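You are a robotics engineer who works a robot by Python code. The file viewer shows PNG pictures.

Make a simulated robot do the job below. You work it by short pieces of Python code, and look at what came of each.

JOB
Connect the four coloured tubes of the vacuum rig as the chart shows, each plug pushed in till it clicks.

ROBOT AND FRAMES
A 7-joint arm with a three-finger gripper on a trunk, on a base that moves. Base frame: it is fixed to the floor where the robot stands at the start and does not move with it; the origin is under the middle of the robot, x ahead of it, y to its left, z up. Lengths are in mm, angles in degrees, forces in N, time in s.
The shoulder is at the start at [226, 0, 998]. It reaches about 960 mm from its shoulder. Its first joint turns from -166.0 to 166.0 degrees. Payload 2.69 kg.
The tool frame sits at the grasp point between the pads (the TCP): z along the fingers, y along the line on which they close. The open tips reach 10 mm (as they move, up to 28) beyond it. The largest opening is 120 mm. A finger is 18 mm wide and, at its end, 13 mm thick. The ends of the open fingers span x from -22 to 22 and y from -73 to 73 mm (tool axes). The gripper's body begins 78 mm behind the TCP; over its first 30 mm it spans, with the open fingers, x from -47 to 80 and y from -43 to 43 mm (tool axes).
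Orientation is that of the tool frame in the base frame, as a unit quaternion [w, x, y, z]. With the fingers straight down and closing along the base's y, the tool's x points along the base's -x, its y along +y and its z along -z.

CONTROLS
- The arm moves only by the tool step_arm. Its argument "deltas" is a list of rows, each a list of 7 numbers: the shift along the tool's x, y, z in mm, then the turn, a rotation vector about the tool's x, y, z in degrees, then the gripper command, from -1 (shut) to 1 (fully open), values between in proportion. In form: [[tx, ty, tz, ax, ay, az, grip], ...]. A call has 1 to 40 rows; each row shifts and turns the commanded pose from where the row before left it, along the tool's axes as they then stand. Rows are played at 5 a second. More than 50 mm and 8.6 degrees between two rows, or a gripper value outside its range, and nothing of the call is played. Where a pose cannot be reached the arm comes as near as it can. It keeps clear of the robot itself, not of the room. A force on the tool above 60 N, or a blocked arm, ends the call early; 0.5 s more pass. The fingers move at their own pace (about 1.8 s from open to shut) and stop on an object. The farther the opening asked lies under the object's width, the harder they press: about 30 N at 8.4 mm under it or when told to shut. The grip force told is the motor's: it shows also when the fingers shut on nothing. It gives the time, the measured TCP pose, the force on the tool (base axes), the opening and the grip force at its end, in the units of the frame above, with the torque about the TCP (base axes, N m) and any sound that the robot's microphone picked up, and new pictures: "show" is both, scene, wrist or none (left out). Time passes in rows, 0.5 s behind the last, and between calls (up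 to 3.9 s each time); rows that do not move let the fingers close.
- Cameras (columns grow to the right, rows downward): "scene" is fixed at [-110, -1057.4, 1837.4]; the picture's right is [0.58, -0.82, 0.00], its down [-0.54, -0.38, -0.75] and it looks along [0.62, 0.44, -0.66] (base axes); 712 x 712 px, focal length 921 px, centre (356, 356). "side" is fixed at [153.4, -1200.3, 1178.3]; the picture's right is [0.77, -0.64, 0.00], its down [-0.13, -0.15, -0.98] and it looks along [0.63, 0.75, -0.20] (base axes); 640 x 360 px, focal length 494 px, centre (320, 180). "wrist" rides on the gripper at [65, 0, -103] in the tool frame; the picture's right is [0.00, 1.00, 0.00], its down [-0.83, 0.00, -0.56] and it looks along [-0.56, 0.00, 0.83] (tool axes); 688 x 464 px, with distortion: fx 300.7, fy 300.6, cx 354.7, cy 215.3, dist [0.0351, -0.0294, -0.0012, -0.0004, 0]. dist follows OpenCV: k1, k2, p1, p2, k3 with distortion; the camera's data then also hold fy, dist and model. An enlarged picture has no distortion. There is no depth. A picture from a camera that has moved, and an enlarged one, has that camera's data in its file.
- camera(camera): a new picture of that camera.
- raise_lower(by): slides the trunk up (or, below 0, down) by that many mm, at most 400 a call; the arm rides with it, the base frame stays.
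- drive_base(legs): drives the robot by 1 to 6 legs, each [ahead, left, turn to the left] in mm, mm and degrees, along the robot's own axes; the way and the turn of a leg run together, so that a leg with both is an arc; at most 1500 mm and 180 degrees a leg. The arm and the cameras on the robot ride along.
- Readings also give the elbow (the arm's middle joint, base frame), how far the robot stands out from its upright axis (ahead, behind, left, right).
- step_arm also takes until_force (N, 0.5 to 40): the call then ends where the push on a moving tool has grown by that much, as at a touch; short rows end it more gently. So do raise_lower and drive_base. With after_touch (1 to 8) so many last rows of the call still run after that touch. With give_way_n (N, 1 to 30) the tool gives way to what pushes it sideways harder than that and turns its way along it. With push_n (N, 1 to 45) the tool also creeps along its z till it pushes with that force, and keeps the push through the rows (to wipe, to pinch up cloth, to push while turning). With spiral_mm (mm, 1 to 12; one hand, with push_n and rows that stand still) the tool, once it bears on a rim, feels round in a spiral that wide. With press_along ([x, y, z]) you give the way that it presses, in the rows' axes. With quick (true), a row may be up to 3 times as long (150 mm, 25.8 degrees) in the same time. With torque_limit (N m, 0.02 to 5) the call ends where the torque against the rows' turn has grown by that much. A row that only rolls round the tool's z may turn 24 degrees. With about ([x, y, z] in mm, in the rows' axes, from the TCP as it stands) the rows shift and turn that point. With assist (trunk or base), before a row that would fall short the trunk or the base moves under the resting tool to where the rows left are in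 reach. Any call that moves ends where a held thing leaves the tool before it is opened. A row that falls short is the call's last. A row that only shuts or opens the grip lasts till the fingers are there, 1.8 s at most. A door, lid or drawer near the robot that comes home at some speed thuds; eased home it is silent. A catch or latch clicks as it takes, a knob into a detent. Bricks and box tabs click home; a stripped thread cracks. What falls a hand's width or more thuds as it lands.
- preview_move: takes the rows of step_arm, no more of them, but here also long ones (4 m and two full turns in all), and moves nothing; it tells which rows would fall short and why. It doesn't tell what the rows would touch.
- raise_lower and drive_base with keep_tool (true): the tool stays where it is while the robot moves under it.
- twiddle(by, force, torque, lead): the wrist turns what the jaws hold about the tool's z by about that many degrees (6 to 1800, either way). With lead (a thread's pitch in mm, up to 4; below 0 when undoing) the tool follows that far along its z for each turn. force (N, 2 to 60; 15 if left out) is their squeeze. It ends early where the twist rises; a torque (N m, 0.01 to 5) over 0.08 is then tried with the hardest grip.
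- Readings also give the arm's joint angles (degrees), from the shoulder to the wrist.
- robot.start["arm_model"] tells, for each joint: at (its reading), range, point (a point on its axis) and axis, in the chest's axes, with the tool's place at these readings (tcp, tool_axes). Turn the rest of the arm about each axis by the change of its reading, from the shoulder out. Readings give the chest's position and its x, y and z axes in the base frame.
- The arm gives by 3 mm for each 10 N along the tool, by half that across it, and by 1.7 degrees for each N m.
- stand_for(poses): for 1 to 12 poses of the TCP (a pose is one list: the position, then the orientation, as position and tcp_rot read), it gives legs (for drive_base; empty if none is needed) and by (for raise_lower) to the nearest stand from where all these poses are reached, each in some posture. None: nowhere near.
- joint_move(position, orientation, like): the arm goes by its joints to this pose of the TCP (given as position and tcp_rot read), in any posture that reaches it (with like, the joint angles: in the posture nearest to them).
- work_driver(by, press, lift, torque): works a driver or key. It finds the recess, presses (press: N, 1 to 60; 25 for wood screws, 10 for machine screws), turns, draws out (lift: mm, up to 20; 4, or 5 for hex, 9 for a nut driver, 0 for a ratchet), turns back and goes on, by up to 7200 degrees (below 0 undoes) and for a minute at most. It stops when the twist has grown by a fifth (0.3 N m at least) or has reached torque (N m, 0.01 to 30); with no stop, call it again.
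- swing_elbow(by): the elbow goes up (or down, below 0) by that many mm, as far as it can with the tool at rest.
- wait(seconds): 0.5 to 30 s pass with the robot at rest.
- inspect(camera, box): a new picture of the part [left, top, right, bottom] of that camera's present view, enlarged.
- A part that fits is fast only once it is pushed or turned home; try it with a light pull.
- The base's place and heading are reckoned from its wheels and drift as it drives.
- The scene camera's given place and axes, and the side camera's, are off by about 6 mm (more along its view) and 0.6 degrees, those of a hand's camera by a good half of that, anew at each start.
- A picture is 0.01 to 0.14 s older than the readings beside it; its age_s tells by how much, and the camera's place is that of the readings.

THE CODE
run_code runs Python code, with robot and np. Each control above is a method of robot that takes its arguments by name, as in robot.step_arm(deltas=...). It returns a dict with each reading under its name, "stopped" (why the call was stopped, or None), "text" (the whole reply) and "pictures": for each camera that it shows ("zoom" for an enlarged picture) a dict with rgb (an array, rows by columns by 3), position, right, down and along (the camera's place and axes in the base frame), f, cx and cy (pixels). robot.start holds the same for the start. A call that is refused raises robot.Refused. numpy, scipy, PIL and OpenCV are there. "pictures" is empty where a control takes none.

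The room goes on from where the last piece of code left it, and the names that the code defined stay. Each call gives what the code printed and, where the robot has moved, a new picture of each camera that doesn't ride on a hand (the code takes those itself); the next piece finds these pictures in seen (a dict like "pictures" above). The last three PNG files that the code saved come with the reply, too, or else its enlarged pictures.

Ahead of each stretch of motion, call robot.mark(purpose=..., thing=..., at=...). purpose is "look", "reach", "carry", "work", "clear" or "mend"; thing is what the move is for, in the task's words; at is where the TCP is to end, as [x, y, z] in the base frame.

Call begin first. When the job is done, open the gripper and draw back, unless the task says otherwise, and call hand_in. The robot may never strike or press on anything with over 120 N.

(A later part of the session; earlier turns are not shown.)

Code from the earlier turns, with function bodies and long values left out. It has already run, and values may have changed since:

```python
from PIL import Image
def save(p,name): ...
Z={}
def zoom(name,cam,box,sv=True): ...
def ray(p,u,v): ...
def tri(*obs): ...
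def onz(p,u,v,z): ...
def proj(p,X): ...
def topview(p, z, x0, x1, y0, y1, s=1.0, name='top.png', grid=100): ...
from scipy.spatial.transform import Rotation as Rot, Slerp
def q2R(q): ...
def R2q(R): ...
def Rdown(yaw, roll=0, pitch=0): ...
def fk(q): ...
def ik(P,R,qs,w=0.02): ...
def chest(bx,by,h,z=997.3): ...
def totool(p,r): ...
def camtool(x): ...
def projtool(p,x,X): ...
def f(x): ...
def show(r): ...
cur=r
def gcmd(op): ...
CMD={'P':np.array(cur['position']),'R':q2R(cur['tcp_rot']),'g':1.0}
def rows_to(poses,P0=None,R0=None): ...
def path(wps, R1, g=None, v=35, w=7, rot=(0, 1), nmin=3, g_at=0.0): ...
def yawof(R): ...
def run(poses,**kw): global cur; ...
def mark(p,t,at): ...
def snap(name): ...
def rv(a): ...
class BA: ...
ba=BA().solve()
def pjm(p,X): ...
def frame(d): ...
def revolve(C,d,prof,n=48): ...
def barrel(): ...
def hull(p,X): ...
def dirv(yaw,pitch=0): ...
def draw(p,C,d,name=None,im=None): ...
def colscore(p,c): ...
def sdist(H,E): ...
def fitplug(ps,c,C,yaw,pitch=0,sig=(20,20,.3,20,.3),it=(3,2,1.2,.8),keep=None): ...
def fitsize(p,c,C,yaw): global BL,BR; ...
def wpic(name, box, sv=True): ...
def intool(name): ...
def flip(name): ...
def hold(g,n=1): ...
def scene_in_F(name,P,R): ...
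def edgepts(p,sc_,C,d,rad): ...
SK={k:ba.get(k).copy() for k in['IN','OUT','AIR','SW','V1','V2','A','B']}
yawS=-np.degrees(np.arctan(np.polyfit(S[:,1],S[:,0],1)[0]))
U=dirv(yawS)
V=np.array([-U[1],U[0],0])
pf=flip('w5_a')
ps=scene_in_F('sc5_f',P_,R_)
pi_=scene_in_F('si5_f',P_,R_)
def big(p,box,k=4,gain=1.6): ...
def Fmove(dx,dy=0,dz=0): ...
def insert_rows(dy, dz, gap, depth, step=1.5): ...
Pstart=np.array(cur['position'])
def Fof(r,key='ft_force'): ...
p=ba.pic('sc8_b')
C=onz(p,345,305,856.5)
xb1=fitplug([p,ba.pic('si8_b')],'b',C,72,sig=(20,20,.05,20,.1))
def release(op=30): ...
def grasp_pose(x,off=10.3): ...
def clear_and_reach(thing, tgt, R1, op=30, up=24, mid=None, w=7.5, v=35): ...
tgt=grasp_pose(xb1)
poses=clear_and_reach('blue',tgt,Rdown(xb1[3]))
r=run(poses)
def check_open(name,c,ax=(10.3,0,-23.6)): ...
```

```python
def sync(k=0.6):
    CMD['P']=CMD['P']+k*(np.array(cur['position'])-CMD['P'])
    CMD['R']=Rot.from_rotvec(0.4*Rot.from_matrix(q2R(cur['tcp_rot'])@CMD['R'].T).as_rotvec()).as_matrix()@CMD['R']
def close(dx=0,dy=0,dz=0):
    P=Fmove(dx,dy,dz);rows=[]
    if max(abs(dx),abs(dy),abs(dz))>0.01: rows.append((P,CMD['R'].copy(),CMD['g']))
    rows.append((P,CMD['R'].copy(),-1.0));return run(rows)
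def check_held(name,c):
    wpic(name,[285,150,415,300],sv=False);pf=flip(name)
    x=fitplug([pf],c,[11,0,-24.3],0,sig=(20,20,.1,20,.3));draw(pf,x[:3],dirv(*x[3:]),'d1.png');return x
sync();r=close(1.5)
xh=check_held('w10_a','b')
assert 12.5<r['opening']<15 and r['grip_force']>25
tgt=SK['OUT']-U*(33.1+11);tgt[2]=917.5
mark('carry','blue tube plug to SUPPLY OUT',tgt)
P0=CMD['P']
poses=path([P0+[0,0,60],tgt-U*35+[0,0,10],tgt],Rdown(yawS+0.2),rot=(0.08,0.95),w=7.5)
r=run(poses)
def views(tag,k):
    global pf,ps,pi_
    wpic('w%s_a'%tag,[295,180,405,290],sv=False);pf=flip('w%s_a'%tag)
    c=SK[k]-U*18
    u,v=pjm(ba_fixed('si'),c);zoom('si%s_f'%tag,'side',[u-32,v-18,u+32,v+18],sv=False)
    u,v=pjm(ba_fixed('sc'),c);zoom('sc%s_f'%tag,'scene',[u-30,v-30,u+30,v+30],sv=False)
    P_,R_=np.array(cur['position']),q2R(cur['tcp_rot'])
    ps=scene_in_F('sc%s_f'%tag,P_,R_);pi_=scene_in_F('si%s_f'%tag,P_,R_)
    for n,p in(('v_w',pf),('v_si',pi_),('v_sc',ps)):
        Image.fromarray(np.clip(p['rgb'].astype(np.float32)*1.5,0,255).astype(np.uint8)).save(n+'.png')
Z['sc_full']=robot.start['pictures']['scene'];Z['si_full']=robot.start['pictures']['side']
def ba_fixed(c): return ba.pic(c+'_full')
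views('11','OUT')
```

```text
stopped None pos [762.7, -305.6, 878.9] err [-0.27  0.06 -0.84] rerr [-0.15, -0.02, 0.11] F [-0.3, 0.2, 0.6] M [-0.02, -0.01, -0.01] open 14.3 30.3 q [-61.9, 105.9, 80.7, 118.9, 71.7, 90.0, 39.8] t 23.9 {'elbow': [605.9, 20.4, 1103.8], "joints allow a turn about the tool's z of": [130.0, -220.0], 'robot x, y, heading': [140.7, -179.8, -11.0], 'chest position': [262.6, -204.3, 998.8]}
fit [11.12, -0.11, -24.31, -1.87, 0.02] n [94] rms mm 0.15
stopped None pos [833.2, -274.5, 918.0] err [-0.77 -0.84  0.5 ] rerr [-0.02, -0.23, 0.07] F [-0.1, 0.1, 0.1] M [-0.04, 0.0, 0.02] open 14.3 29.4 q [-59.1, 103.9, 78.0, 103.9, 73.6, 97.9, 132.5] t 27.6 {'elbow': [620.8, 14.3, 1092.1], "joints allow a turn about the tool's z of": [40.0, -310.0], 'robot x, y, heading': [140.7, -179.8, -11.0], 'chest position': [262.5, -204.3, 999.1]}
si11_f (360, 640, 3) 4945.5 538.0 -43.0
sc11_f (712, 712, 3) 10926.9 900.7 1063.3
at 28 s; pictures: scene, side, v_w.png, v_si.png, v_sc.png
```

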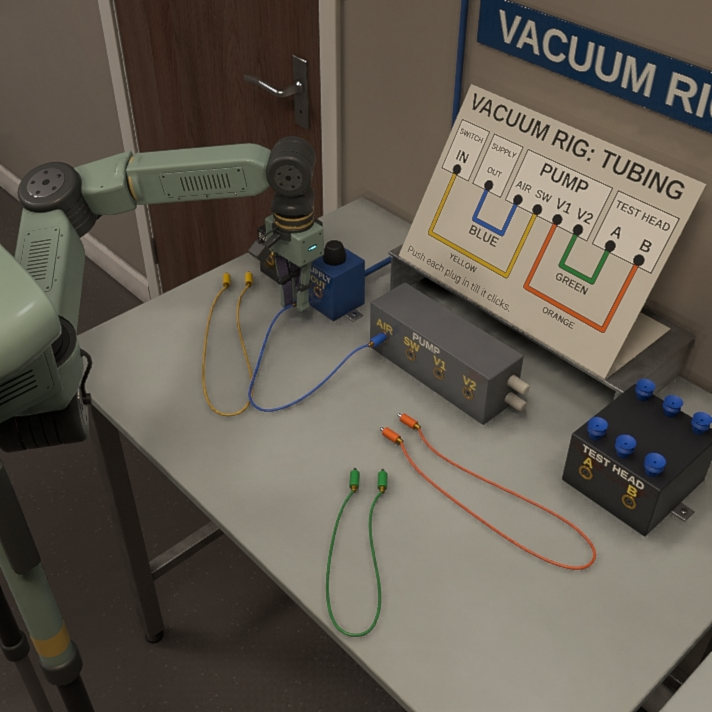

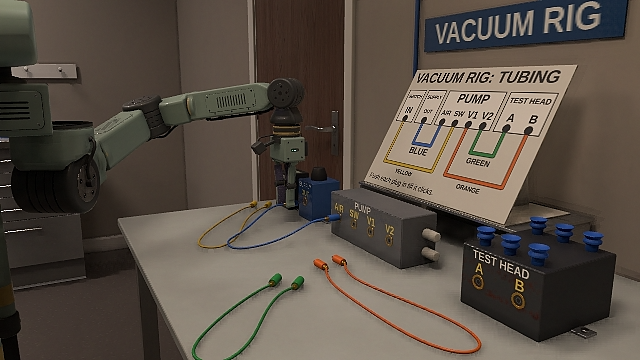

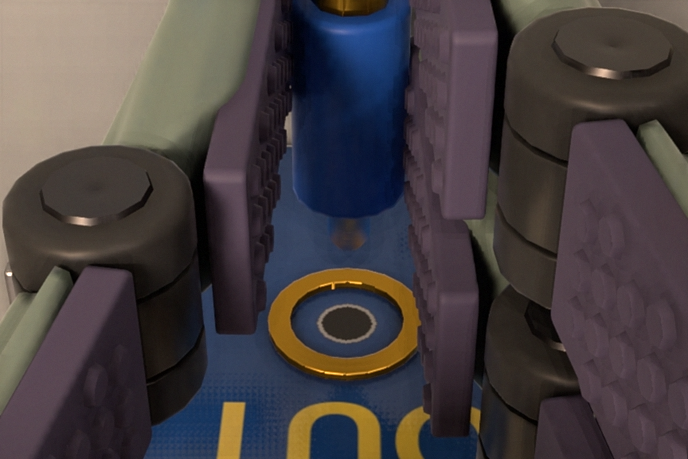

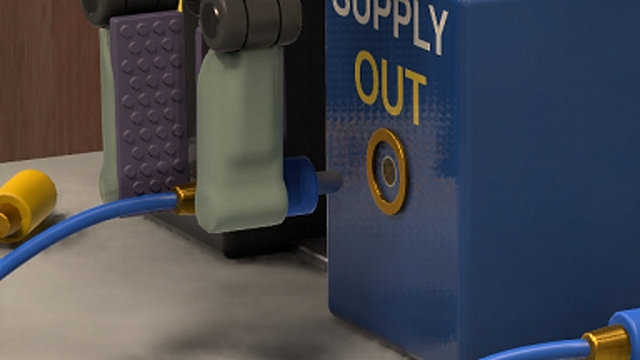

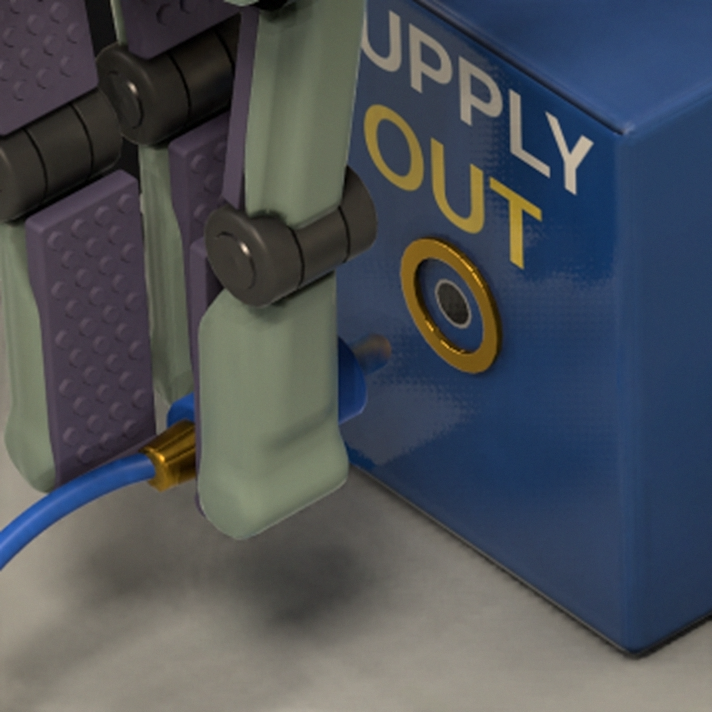

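```python
def offset(pw,psi,psc,sw,ssi,ssc):
    def t(a,b,c): return tri(*[(p,)+tuple(x) for p,x in((pf,a),(pi_,b),(ps,c)) if x is not None])
    pin=t(pw,psi,psc);so=t(sw,ssi,ssc);print('pin',pin,'sock',so,'d',so[0]-pin[0])
    if psi is not None and psc is not None: print(' w+si',t(sw,ssi,None)[0]-t(pw,psi,None)[0],' w+sc',t(sw,None,ssc)[0]-t(pw,None,psc)[0])
    return so[0]-pin[0]
d=offset((349,230),(332,181),(373,353),(347,323),(390,171),(453,303))
```

```text
pin (array([ 29.59,  -0.01, -24.51]), [0.9, 0.4, 0.5]) sock (array([ 44.83,  -0.21, -23.77]), [0.7, 0.4, 0.5]) d [15.25 -0.2   0.74]
 w+si [15.27 -0.33  0.58]  w+sc [14.75 -0.33  1.24]
at 28 s; pictures: none, as the robot has not moved
```

```python
def insert(thing,dy,dz,dist,extra=6.5):
    global Pstart
    Pstart=np.array(cur['position'])
    poses=insert_rows(dy,dz,dist-2.8,9+extra,step=2.0)
    mark('work',thing,poses[-1][0])
    r=run(poses,until_force=25);print('F',Fof(r),'went',(np.array(r['position'])-Pstart)@np.stack([U,V,[0,0,1]],1),'heard',r.get('heard'))
    return r
def pullcheck(thing,pull=3.0):
    F=Fof(cur);b=(-F[0]+pull)*0.37;P1=np.array(cur['position'])
    poses=[(Fmove(-a*b),CMD['R'].copy(),CMD['g']) for a in(.4,.8,1,1,1)]
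    mark('work','light pull on '+thing,poses[-1][0])
    r=run(poses);print('F',Fof(r),'moved',(np.array(r['position'])-P1)@np.stack([U,V,[0,0,1]],1),'heard',r.get('heard'));return r
r=insert('blue tube plug into SUPPLY OUT',-0.3,0.8,15.1)
if r.get('heard') and not r['stopped']: pullcheck('blue tube plug in SUPPLY OUT')
wpic('w12_a',[285,150,415,300]);zoom('si12_f','side',[265,180,329,216])
```

```text
stopped None pos [855.0, -278.3, 919.7] err [-6.19  1.    1.4 ] rerr [-0.06, 0.58, -0.05] F [-17.3, 3.6, 0.0] M [0.04, 0.34, 0.02] open 14.3 29.7 q [-55.7, 103.9, 79.3, 98.1, 74.1, 98.8, 135.1] t 30.3 {'elbow': [629.8, -4.6, 1091.8], "joints allow a turn about the tool's z of": [30.0, -310.0], 'robot x, y, heading': [140.6, -179.8, -11.0], 'chest position': [261.7, -204.0, 998.0], 'heard': 'snap'}
F [-17.67   0.14   0.  ] went [22.12  0.54  1.7 ] heard snap
stopped None pos [854.6, -278.3, 919.2] err [ 0.91 -0.47  0.9 ] rerr [-0.03, -0.34, 0.07] F [3.4, -2.7, 0.8] M [-0.06, -0.06, -0.02] open 14.3 30.5 q [-56.5, 103.8, 78.9, 99.5, 74.7, 98.0, 134.5] t 31.4 {'mean force': [3.14, -2.66, -0.71], 'elbow': [629.7, -2.0, 1092.0], "joints allow a turn about the tool's z of": [40.0, -310.0], 'robot x, y, heading': [140.8, -179.8, -11.1], 'chest position': [262.0, -204.0, 999.5]}
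F [ 3.6  -1.99 -0.71] moved [-0.39 -0.08 -0.5 ] heard None
si12_f (360, 640, 3) 4945.5 550.0 0.0
at 31 s; pictures: scene, side, w12_a.png, si12_f.png
```

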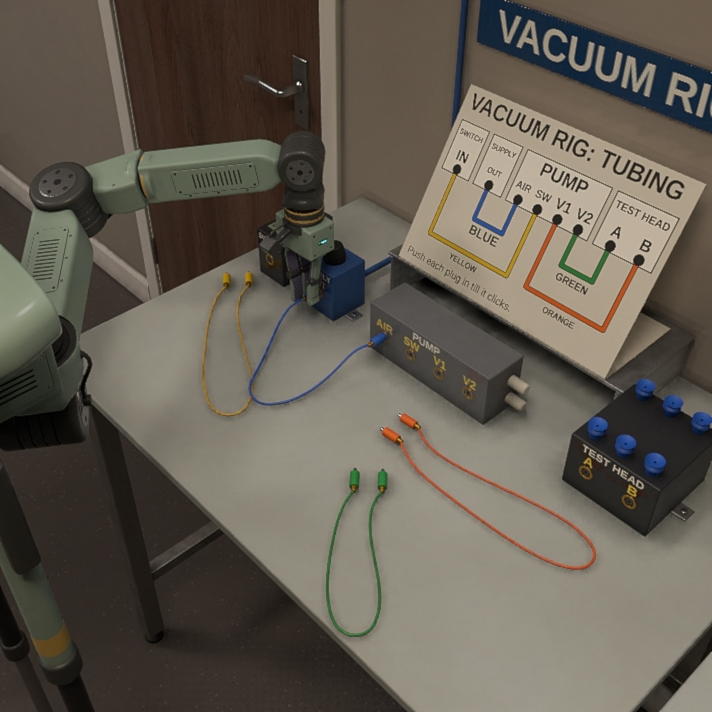

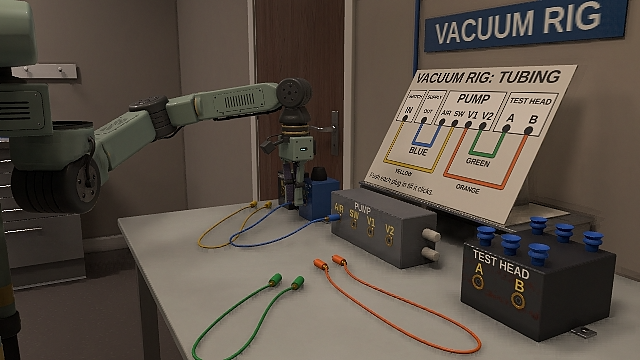

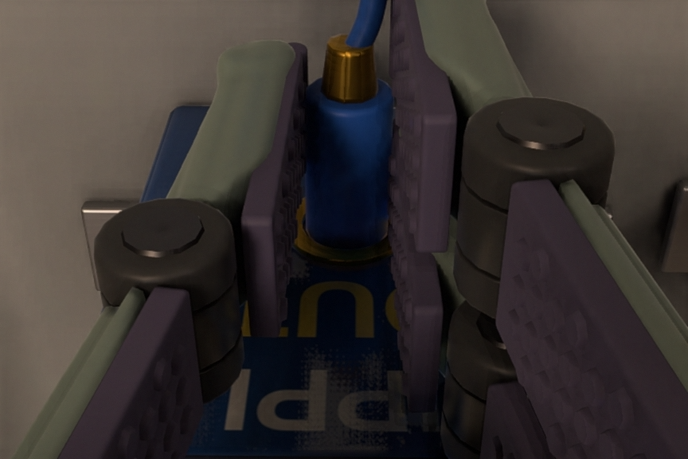

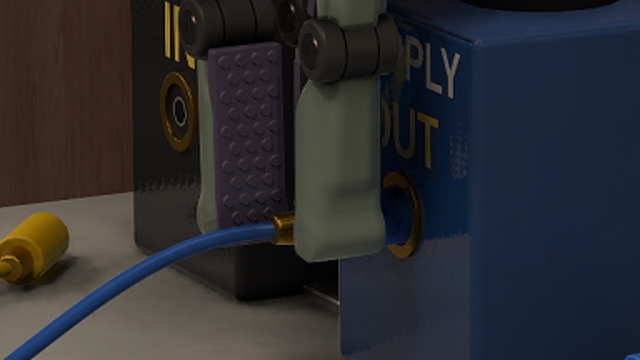

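```python
zoom('sc13_y','scene',[205,255,270,320],sv=False);zoom('si13_y','side',[234,190,288,220],sv=False)
zoom('sc13_l','scene',[195,340,295,440])
wpic('w13_y',[480,60,688,260],sv=False)
p=ba.pic('sc13_y');q=ba.pic('si13_y')
xy1=fitplug([p,q],'y',np.r_[ba.get('y1')[:2],856.4],38,sig=(20,20,.05,20,.1));im=draw(p,xy1[:3],dirv(*xy1[3:]))
xy2=fitplug([p,q],'y',np.r_[ba.get('y2')[:2],856.4],38,sig=(20,20,.05,20,.1));draw(p,xy2[:3],dirv(*xy2[3:]),'d1.png',im)
im=draw(q,xy1[:3],dirv(*xy1[3:]));draw(q,xy2[:3],dirv(*xy2[3:]),'d2.png',im)
p2=ba.pic('w2_c');fitplug([p2],'y',np.r_[ba.get('y2')[:2],856.4],38,sig=(20,20,.05,20,.1));fitplug([p2],'y',np.r_[ba.get('y1')[:2],856.4],38,sig=(20,20,.05,20,.1))
for k,x in(('y1',xy1),('y2',xy2)):print(k,x[:3]@U,x[:3]@V)
print('IN',SK['IN']@U,SK['IN']@V)
```

```text
sc13_y (712, 712, 3) 10086.4 1654.0 1106.3
si13_y (360, 640, 3) 5861.3 1019.3 -116.3
sc13_l (712, 712, 3) 6556.1 1146.3 113.9
fit [847.59, -98.25, 856.06, 40.64, 0.02] n [102, 93] rms mm 0.13
fit [873.73, -128.39, 855.96, 40.61, 0.02] n [97, 83] rms mm 0.1
fit [873.69, -128.39, 856.4, 41.35, 0.01] n [85] rms mm 0.1
fit [847.88, -98.2, 856.4, 40.9, 0.0] n [89] rms mm 0.08
y1 850.4236418936288 69.5558184516735
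y2 881.9548250937999 45.11618729641395
IN 915.5185207528582 23.410705801417674
at 31 s; pictures: sc13_l.png, d1.png, d2.png
```

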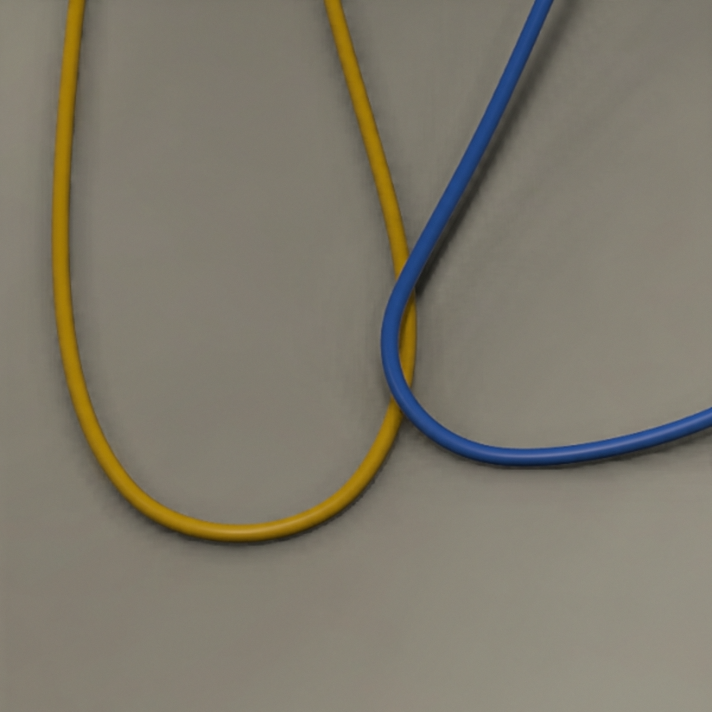

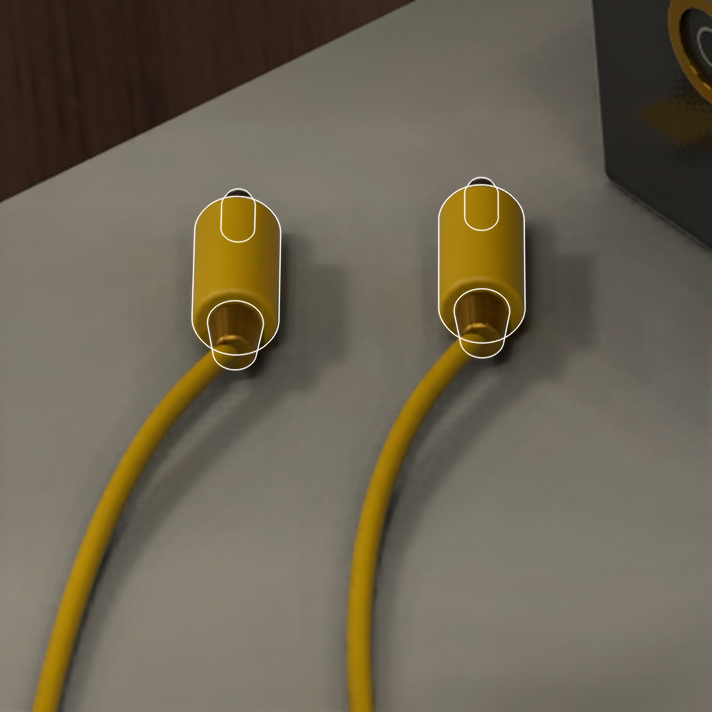

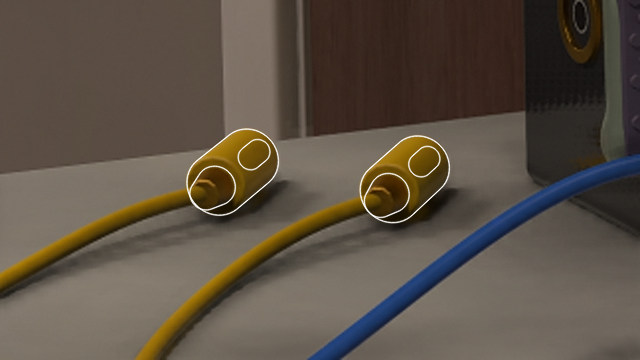

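```python
UF=915.5
BOXES={'switch':(UF,UF+70,-9,60,943),'supply':(UF,UF+80,-142,-69,943),'knob':(UF+15,UF+60,-128,-83,976),'pump':(UF,UF+85,-481,-232,944),'head':(UF,UF+140,-768,-627,944),'cups':(UF+2,UF+135,-760,-635,971),'chart':(UF+110,UF+300,-640,-60,1300)}
def gpts(op):
    h=op/2;P=[]
    for sd,xs in((-1,(-9,9)),(1,(-22,22))):
        for x in xs:
            for y,z in((h,27.5),(h+13,27.5),(h,0),(h+13,0),(h,-19)):P.append([x,sd*y,z])
            xk=x+np.sign(x)*1.8
            for y,z in((h+3.5,-24),(h+20.5,-24),(h+12,-32),(h+12,-16)):P.append([xk,sd*y,z])
            for y,z in((38,-50),(38,-63),(38,-75),(20,-60)):P.append([x,sd*y,z])
    for x in(-47,0,47,80):
        for y in(-43,0,43):
            for z in(-78,-108):P.append([x,y,z])
    return np.array(P,float)
def clearance(poses,op,skip=0,off=(0,0)):
    G=gpts(op);out=[]
    for P,R,g in poses[skip:]:
        W=G@R.T+P;u=W@U-off[0];v=W@V-off[1];z=W[:,2];best=(1e9,'')
        for k,(u0,u1,v0,v1,z1) in BOXES.items():
            d=np.sqrt(np.maximum(0,np.maximum(u0-u,u-u1))**2+np.maximum(0,np.maximum(v0-v,v-v1))**2+np.maximum(0,z-z1)**2).min()
            if d<best[0]:best=(round(float(d),1),k)
        out.append(best);print(np.array([P@U,P@V,P[2],yawof(R)]).round(1),best)
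sync(0.3)
xy2[3]=40.9
tgt=grasp_pose(xy2,10.5)+0.7*dirv(40.9+90)
P0=CMD['P'].copy();R0=CMD['R'].copy();g=gcmd(26)
pre=[(P0+[0,0,7]-U*1.5,R0,g),(P0+[0,0,19]-U*6,R0,g)];CMD['P']=pre[-1][0]
poses=pre+path([P0+[0,0,45]-U*45,tgt-U*35+[0,0,70],tgt+[0,0,65],tgt],Rdown(40.9),g=g,rot=(0.1,0.7),w=7,v=22);CMD['P']=P0
clearance(poses,26);print(robot.preview_move(deltas=rows_to(poses))['text'])
```

```text
[ 890.4 -105.4  925.6  -11.1] (1.5, 'supply')
[ 885.9 -105.4  937.6  -11.1] (7.6, 'supply')
[ 879.6 -104.   941.6  -11.1] (13.9, 'supply')
[872.7 -98.5 945.5 -11.1] (20.8, 'supply')
[866.6 -89.2 948.5  -7.6] (27.8, 'supply')
[861.7 -77.2 950.5  -2.1] (35.0, 'supply')
[858.1 -63.4 951.4   3.9] (41.8, 'supply')
[855.8 -48.4 951.5  10.2] (41.8, 'supply')
[854.6 -32.7 950.6  16.8] (44.3, 'supply')
[854.8 -16.7 948.6  23.6] (45.3, 'switch')
[856.3  -1.  945.3  30.3] (35.6, 'switch')
[859.3  13.5 939.9  36.9] (30.8, 'switch')
[863.7  25.4 931.8  40.9] (22.6, 'switch')
[868.5  32.9 920.6  40.9] (14.0, 'switch')
[872.   36.1 908.5  40.9] (10.4, 'switch')
[873.9  37.  897.1  40.9] (7.3, 'switch')
[874.8  37.2 887.4  40.9] (5.2, 'switch')
[875.   37.3 879.8  40.9] (5.0, 'switch')
every row is in reach
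at 31 s; pictures: scene, side
```

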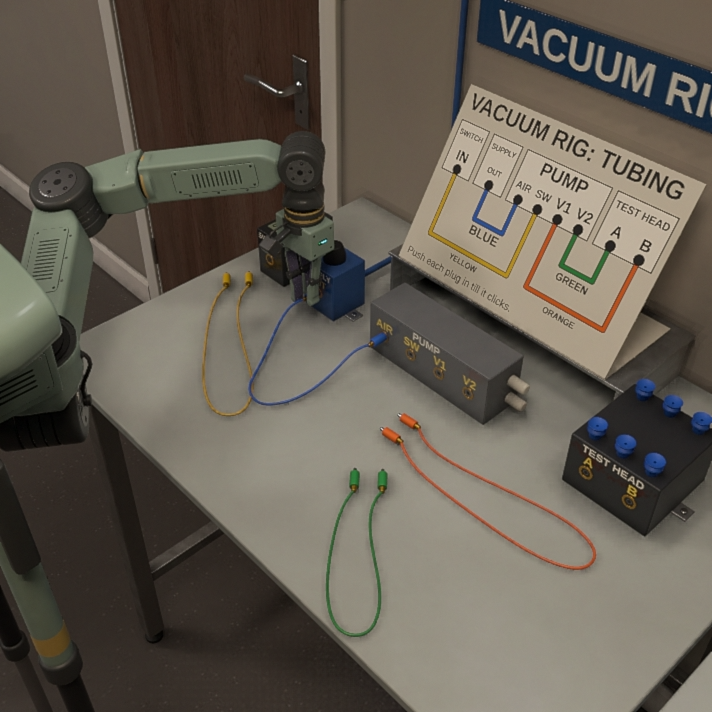

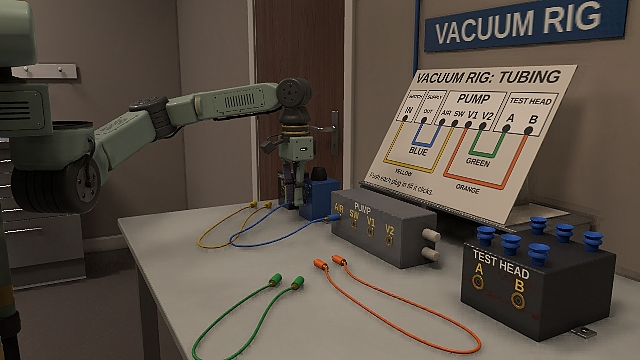

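```python
release(26)
mark('reach','yellow tube plug',tgt)
r=run(poses[:-2])
wpic('w14_a',[280,110,430,250],sv=False);pf=flip('w14_a')
x=fitplug([pf],'y',[10.5,0,856.2-CMD['P'][2]],0,sig=(20,20,20,20,.3),it=(4,2,1.2,.8));draw(pf,x[:3],dirv(*x[3:]),'d1.png')
x=fitplug([pf],'y',[10.5,0,855.6-r['position'][2]],0,sig=(20,20,.05,20,.3),it=(4,2,1.2,.8))
snap('w14')
```

```text
stopped None pos [856.4, -278.5, 918.1] err [ 2.44 -0.53 -0.47] rerr [-0.02, -0.21, 0.04] F [-0.2, 0.0, -1.1] M [-0.01, 0.03, 0.0] open 26.2 0.0 q [-56.5, 103.8, 79.0, 99.4, 74.7, 98.0, 134.5] t 32.6 {'mean force': [0.04, -0.2, -0.03], 'elbow': [629.7, -2.0, 1092.0], "joints allow a turn about the tool's z of": [40.0, -310.0], 'robot x, y, heading': [140.7, -179.8, -11.0], 'chest position': [261.8, -203.8, 999.5]}
stopped None pos [862.6, -134.1, 895.6] err [-1.69  0.65 -1.53] rerr [0.19, -0.17, -0.04] F [0.2, -0.1, 0.2] M [-0.01, 0.03, -0.01] open 26.2 0.0 q [-71.7, 104.3, 83.0, 97.6, 75.1, 94.8, 100.5] t 36.2 {'elbow': [561.3, 61.8, 1092.3], "joints allow a turn about the tool's z of": [70.0, -150.0], 'robot x, y, heading': [140.7, -179.8, -11.0], 'chest position': [261.8, -203.9, 999.5]}
fit [14.29, -2.84, -42.61, -0.5, 0.04] n [103] rms mm 0.07
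fit [12.61, -2.75, -40.01, -0.54, -0.03] n [103] rms mm 0.17
at 36 s; pictures: scene, side, d1.png, w14.png
```

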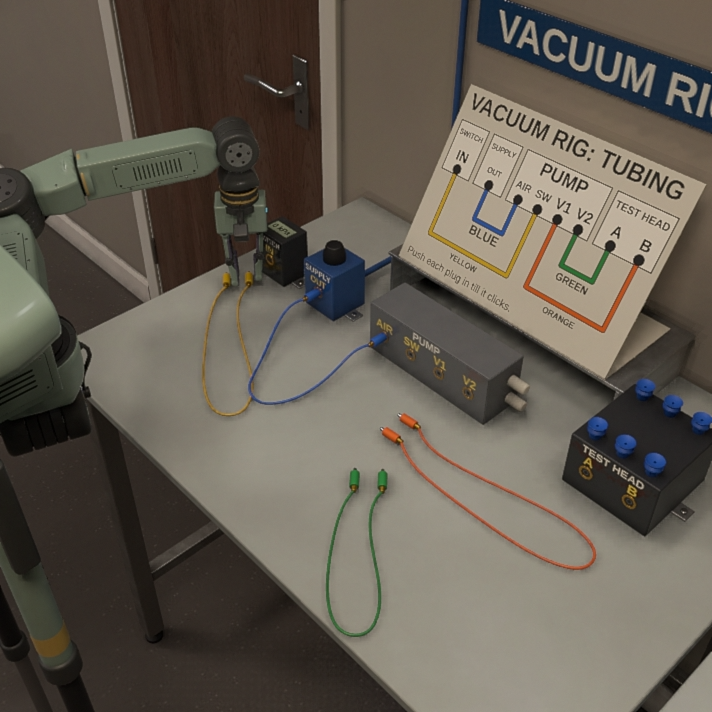

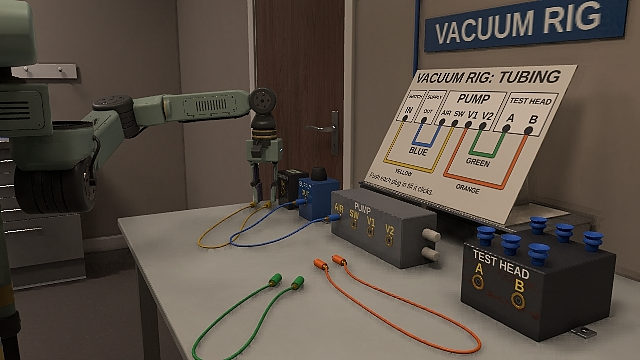

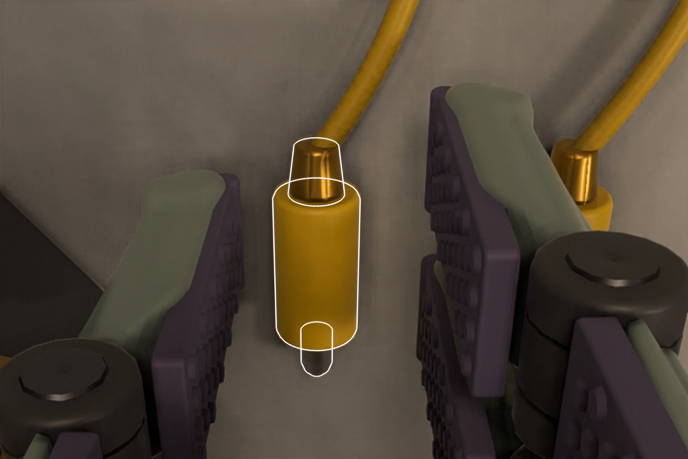

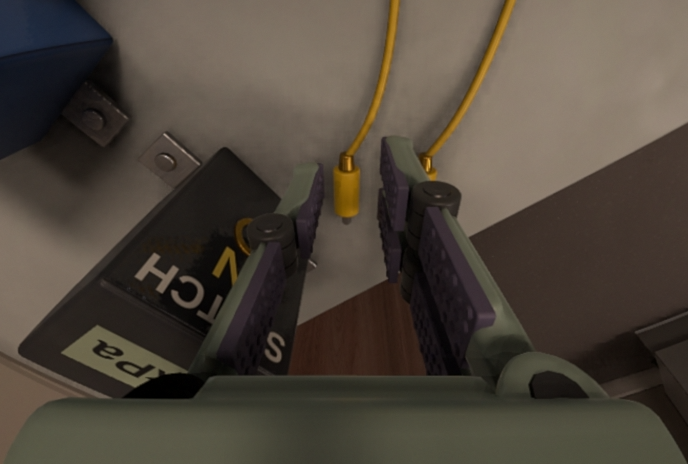

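```python
def finish_reach(dx,dy,dz,dyaw=0):
    R1=rv([0,0,dyaw])@CMD['R']
    return run([(Fmove(dx*a,dy*a,dz*b),rv([0,0,dyaw*a])@CMD['R'],CMD['g']) for a,b in((.7,.3),(1,.65),(1,.9),(1,1))])
mark('reach','yellow tube plug',Fmove(3.1,-2.3,-17.2))
r=finish_reach(3.1,-2.3,-17.2)
x=check_open('w15_a','y')
if abs(x[0]-10.6)<1.2 and abs(x[1])<2 and abs(x[2]+24.4)<1.3:
    close();xh=check_held('w16_a','y')
```

```text
stopped None pos [867.4, -133.5, 878.9] err [-0.73  0.96 -1.03] rerr [0.15, -0.07, 0.06] F [-0.9, 0.5, 1.0] M [-0.02, 0.01, 0.0] open 26.2 0.0 q [-71.4, 103.1, 84.5, 97.6, 76.5, 93.6, 100.6] t 37.3 {'elbow': [565.0, 65.5, 1082.4], "joints allow a turn about the tool's z of": [70.0, -180.0], 'robot x, y, heading': [140.7, -179.8, -11.0], 'chest position': [261.7, -203.8, 999.5]}
fit [10.13, -0.72, -25.31, -0.7, 0.04] n [103] rms mm 0.07
stopped None pos [867.5, -133.6, 878.7] err [-0.63  0.86 -1.23] rerr [0.15, -0.07, 0.06] F [0.9, 0.4, 0.1] M [-0.03, 0.0, -0.03] open 14.2 29.9 q [-71.3, 103.1, 84.5, 97.6, 76.5, 93.6, 100.6] t 38.3 {'mean force': [-0.1, 0.03, 0.1], 'elbow': [566.4, 60.7, 1085.4], "joints allow a turn about the tool's z of": [70.0, -180.0], 'robot x, y, heading': [140.7, -179.8, -11.0], 'chest position': [261.8, -203.8, 999.5]}
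fit [10.53, 0.0, -24.31, -1.05, 0.02] n [103] rms mm 0.09
at 38 s; pictures: scene, side, d1.png
```

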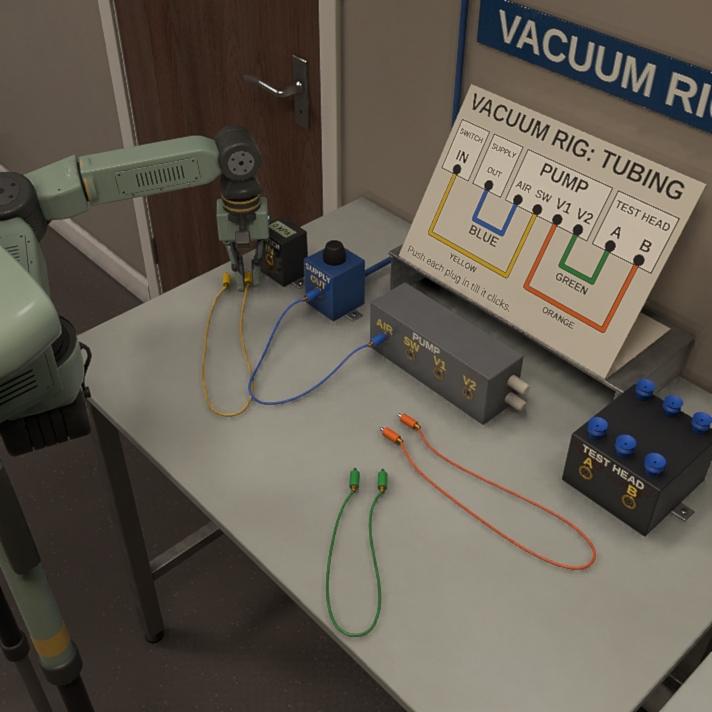

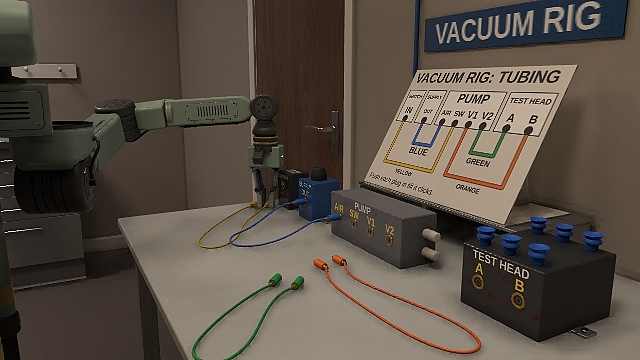

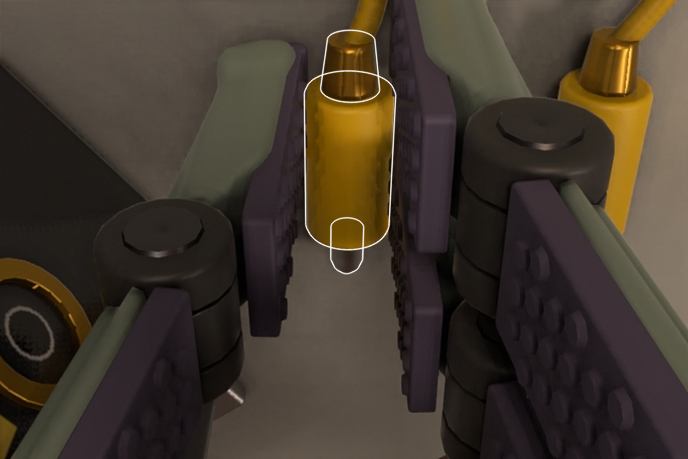

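```python
sync(0.5)
tgt=SK['SW']-U*(32.8+10);tgt[2]=918.5
P0=CMD['P'].copy()
poses=path([P0+[0,0,60]-U*8,P0+[0,0,160]-U*70,tgt-U*70+[0,0,130],tgt-U*25+[0,0,25],tgt],Rdown(yawS+0.3),rot=(0.12,0.75),w=7,v=40)
clearance(poses,14);print(robot.preview_move(deltas=rows_to(poses))['text'])
mark('carry','yellow tube plug to PUMP SW',tgt)
r=run(poses);views('17','SW')
```

```text
[873.7  37.9 896.6  40.9] (7.3, 'switch')
[866.9  33.6 917.8  40.9] (20.2, 'switch')
[858.1  21.9 940.2  39.3] (36.2, 'switch')
[848.9   1.5 960.6  34.1] (46.0, 'switch')
[840.8 -26.  977.2  28.4] (61.5, 'switch')
[834.3 -58.4 989.6  22.3] (65.5, 'supply')
[829.6 -93.9 997.9  16. ] (74.0, 'supply')
[ 826.7 -130.9 1002.2    9.6] (77.5, 'supply')
[ 825.7 -168.3 1002.8    3.2] (78.6, 'supply')
[ 826.6 -204.9  999.6   -3.1] (82.5, 'pump')
[ 829.5 -239.4  992.6   -9.2] (67.6, 'pump')
[ 834.6 -270.4  981.9  -11. ] (59.9, 'pump')
[ 841.9 -296.   967.5  -11. ] (51.7, 'pump')
[ 851.3 -314.1  950.1  -11. ] (42.2, 'pump')
[ 862.1 -322.8  932.4  -11. ] (30.0, 'pump')
[ 872.9 -324.4  918.5  -11. ] (18.8, 'pump')
every row is in reach
stopped None pos [792.6, -488.1, 918.9] err [0.07 0.85 0.4 ] rerr [0.01, 0.11, -0.15] F [-0.2, 0.4, 0.1] M [0.01, -0.02, 0.0] open 14.2 30.3 q [-30.8, 108.6, 83.3, 97.0, 70.7, 94.0, 111.9] t 41.9 {'elbow': [692.4, -140.2, 1120.0], "joints allow a turn about the tool's z of": [60.0, -290.0], 'robot x, y, heading': [140.7, -179.8, -11.0], 'chest position': [261.8, -203.9, 999.1]}
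si17_f (360, 640, 3) 4945.5 57.0 -272.0
sc17_f (712, 712, 3) 10926.9 -199.4 315.7
at 42 s; pictures: scene, side, v_w.png, v_si.png, v_sc.png
```

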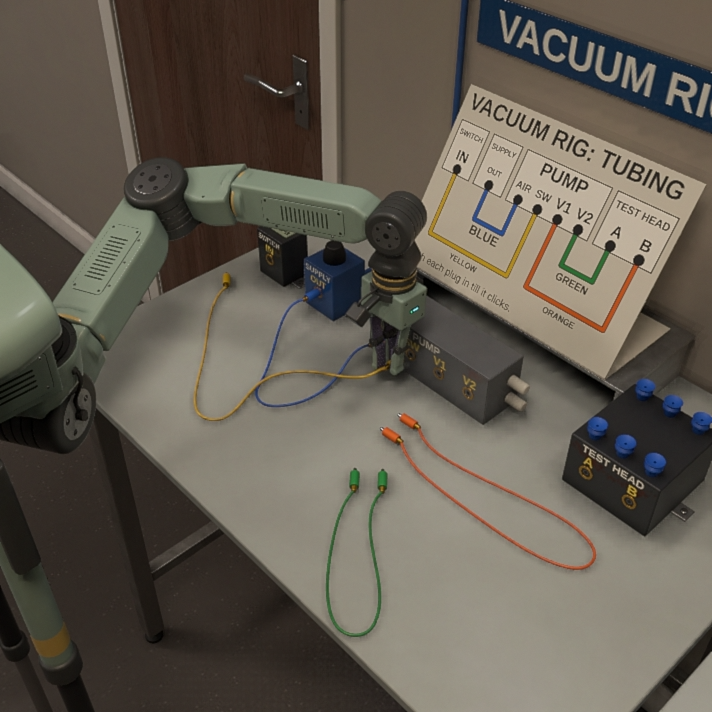

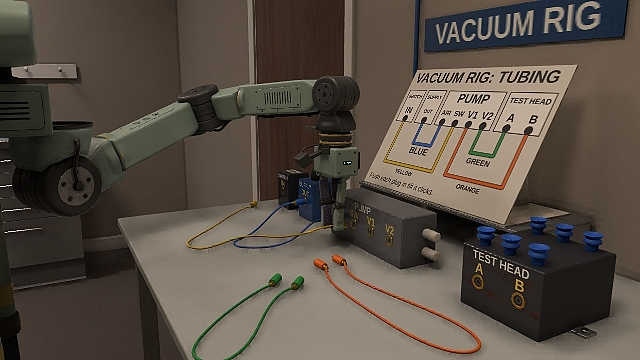

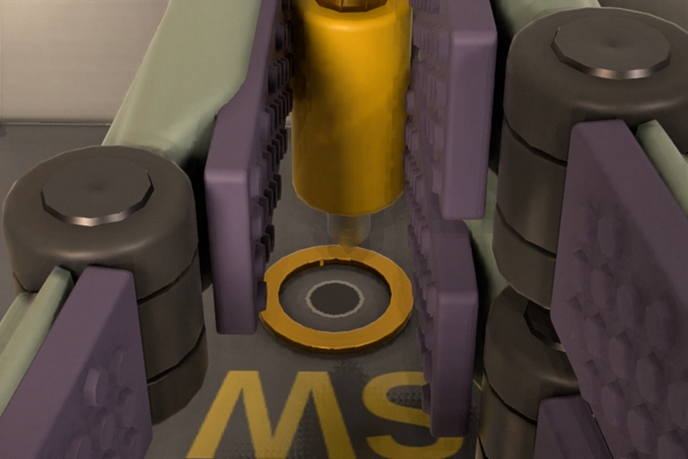

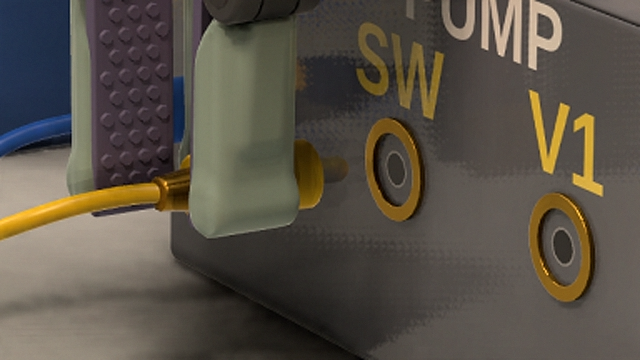

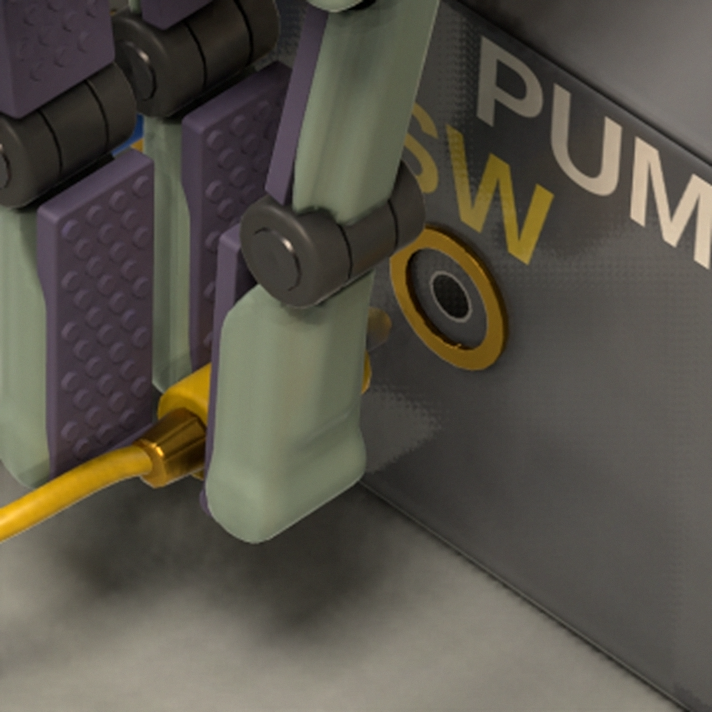

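```python
d=offset((349,230),(334,170),(373,329),(335,298),(396,169),(450,296))
a=tri((pi_,334,170),(ps,373,329))[0]-tri((pi_,166,194),(ps,152,464))[0];print(a,np.degrees(a[1:]/a[0]))
wpic('w17_b',[285,140,415,260],sv=False);pb=flip('w17_b')
x=fitplug([pb],'y',[10.5,0,-24.3],0,sig=(20,20,20,20,20));draw(pb,x[:3],dirv(*x[3:]),'d1.png')
Image.fromarray(np.concatenate([big(pf,(270,200,420,350)),big(pi_,(290,100,440,250))],1)).save('b.png')
```

```text
pin (array([ 29.22,   0.05, -23.53]), [0.6, 0.5, 0.1]) sock (array([ 42.26,  -1.77, -24.78]), [0.3, 0.3, 0.5]) d [13.04 -1.82 -1.25]
 w+si [13.04 -2.02 -1.41]  w+sc [12.28 -1.89 -0.71]
[39.34 -0.78 -0.08] [-1.14 -0.12]
fit [12.33, -0.09, -27.27, -0.8, 6.12] n [90] rms mm 0.14
at 42 s; pictures: d1.png, b.png
```

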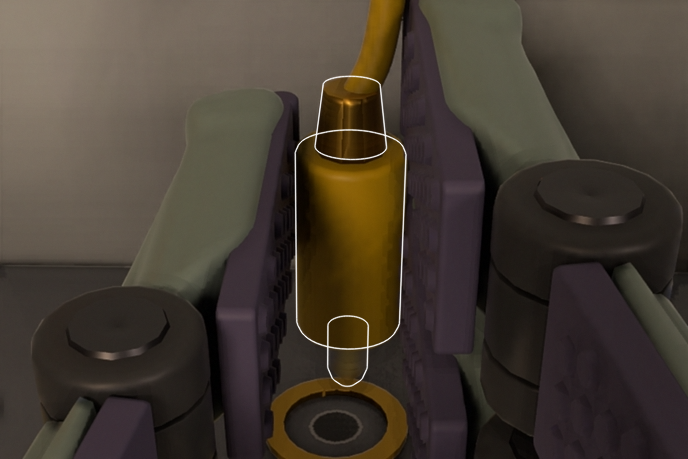

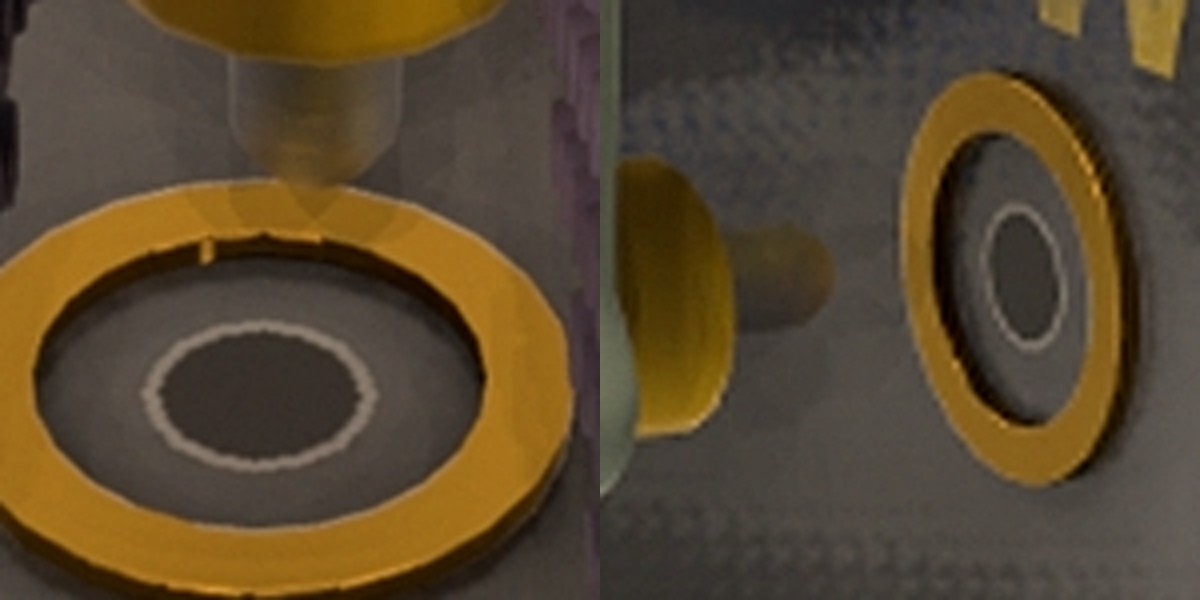

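```python
r=insert('yellow tube plug into PUMP SW',-1.85,-1.2,13.0)
if r.get('heard') and not r['stopped']: pullcheck('yellow tube plug in PUMP SW')
wpic('w18_a',[285,150,415,300])
zoom('sc18_y','scene',[195,255,260,320],sv=False);zoom('si18_y','side',[226,190,280,220],sv=False)
p=ba.pic('sc18_y');q=ba.pic('si18_y')
xy1=fitplug([p,q],'y',xy1[:3],xy1[3],sig=(20,20,.05,20,.1),it=(5,3,2,1.2,.8));draw(p,xy1[:3],dirv(*xy1[3:]),'d1.png')
```

```text
stopped None pos [811.0, -494.3, 917.5] err [-6.41  1.36  0.2 ] rerr [0.17, 0.56, -0.15] F [-13.8, 4.4, -0.7] M [0.09, 0.2, 0.09] open 14.2 30.3 q [-28.5, 108.3, 85.1, 91.9, 71.0, 94.4, 115.0] t 44.7 {'elbow': [697.5, -158.7, 1116.0], "joints allow a turn about the tool's z of": [60.0, -290.0], 'robot x, y, heading': [140.6, -179.8, -11.1], 'chest position': [262.2, -204.1, 1000.1], 'heard': 'snap'}
F [-14.39   1.61  -0.7 ] went [19.26 -2.48 -1.4 ] heard snap
stopped None pos [810.7, -494.2, 917.1] err [-0.39  0.23 -0.2 ] rerr [-0.14, -0.22, -0.03] F [4.9, -1.6, -0.6] M [-0.01, -0.06, -0.03] open 14.2 29.9 q [-29.0, 108.4, 84.8, 93.0, 71.5, 93.7, 114.4] t 45.8 {'mean force': [3.22, -1.37, -0.13], 'elbow': [696.3, -153.4, 1118.0], "joints allow a turn about the tool's z of": [60.0, -290.0], 'robot x, y, heading': [140.8, -179.8, -11.0], 'chest position': [262.4, -205.0, 1000.2]}
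F [ 3.43 -0.71 -0.13] moved [-0.31  0.04 -0.4 ] heard None
sc18_y (712, 712, 3) 10086.4 1763.6 1106.3
si18_y (360, 640, 3) 5861.3 1114.1 -116.3
fit [847.54, -98.15, 856.03, 40.7, 0.02] n [102, 94] rms mm 0.13
at 46 s; pictures: scene, side, w18_a.png, d1.png
```

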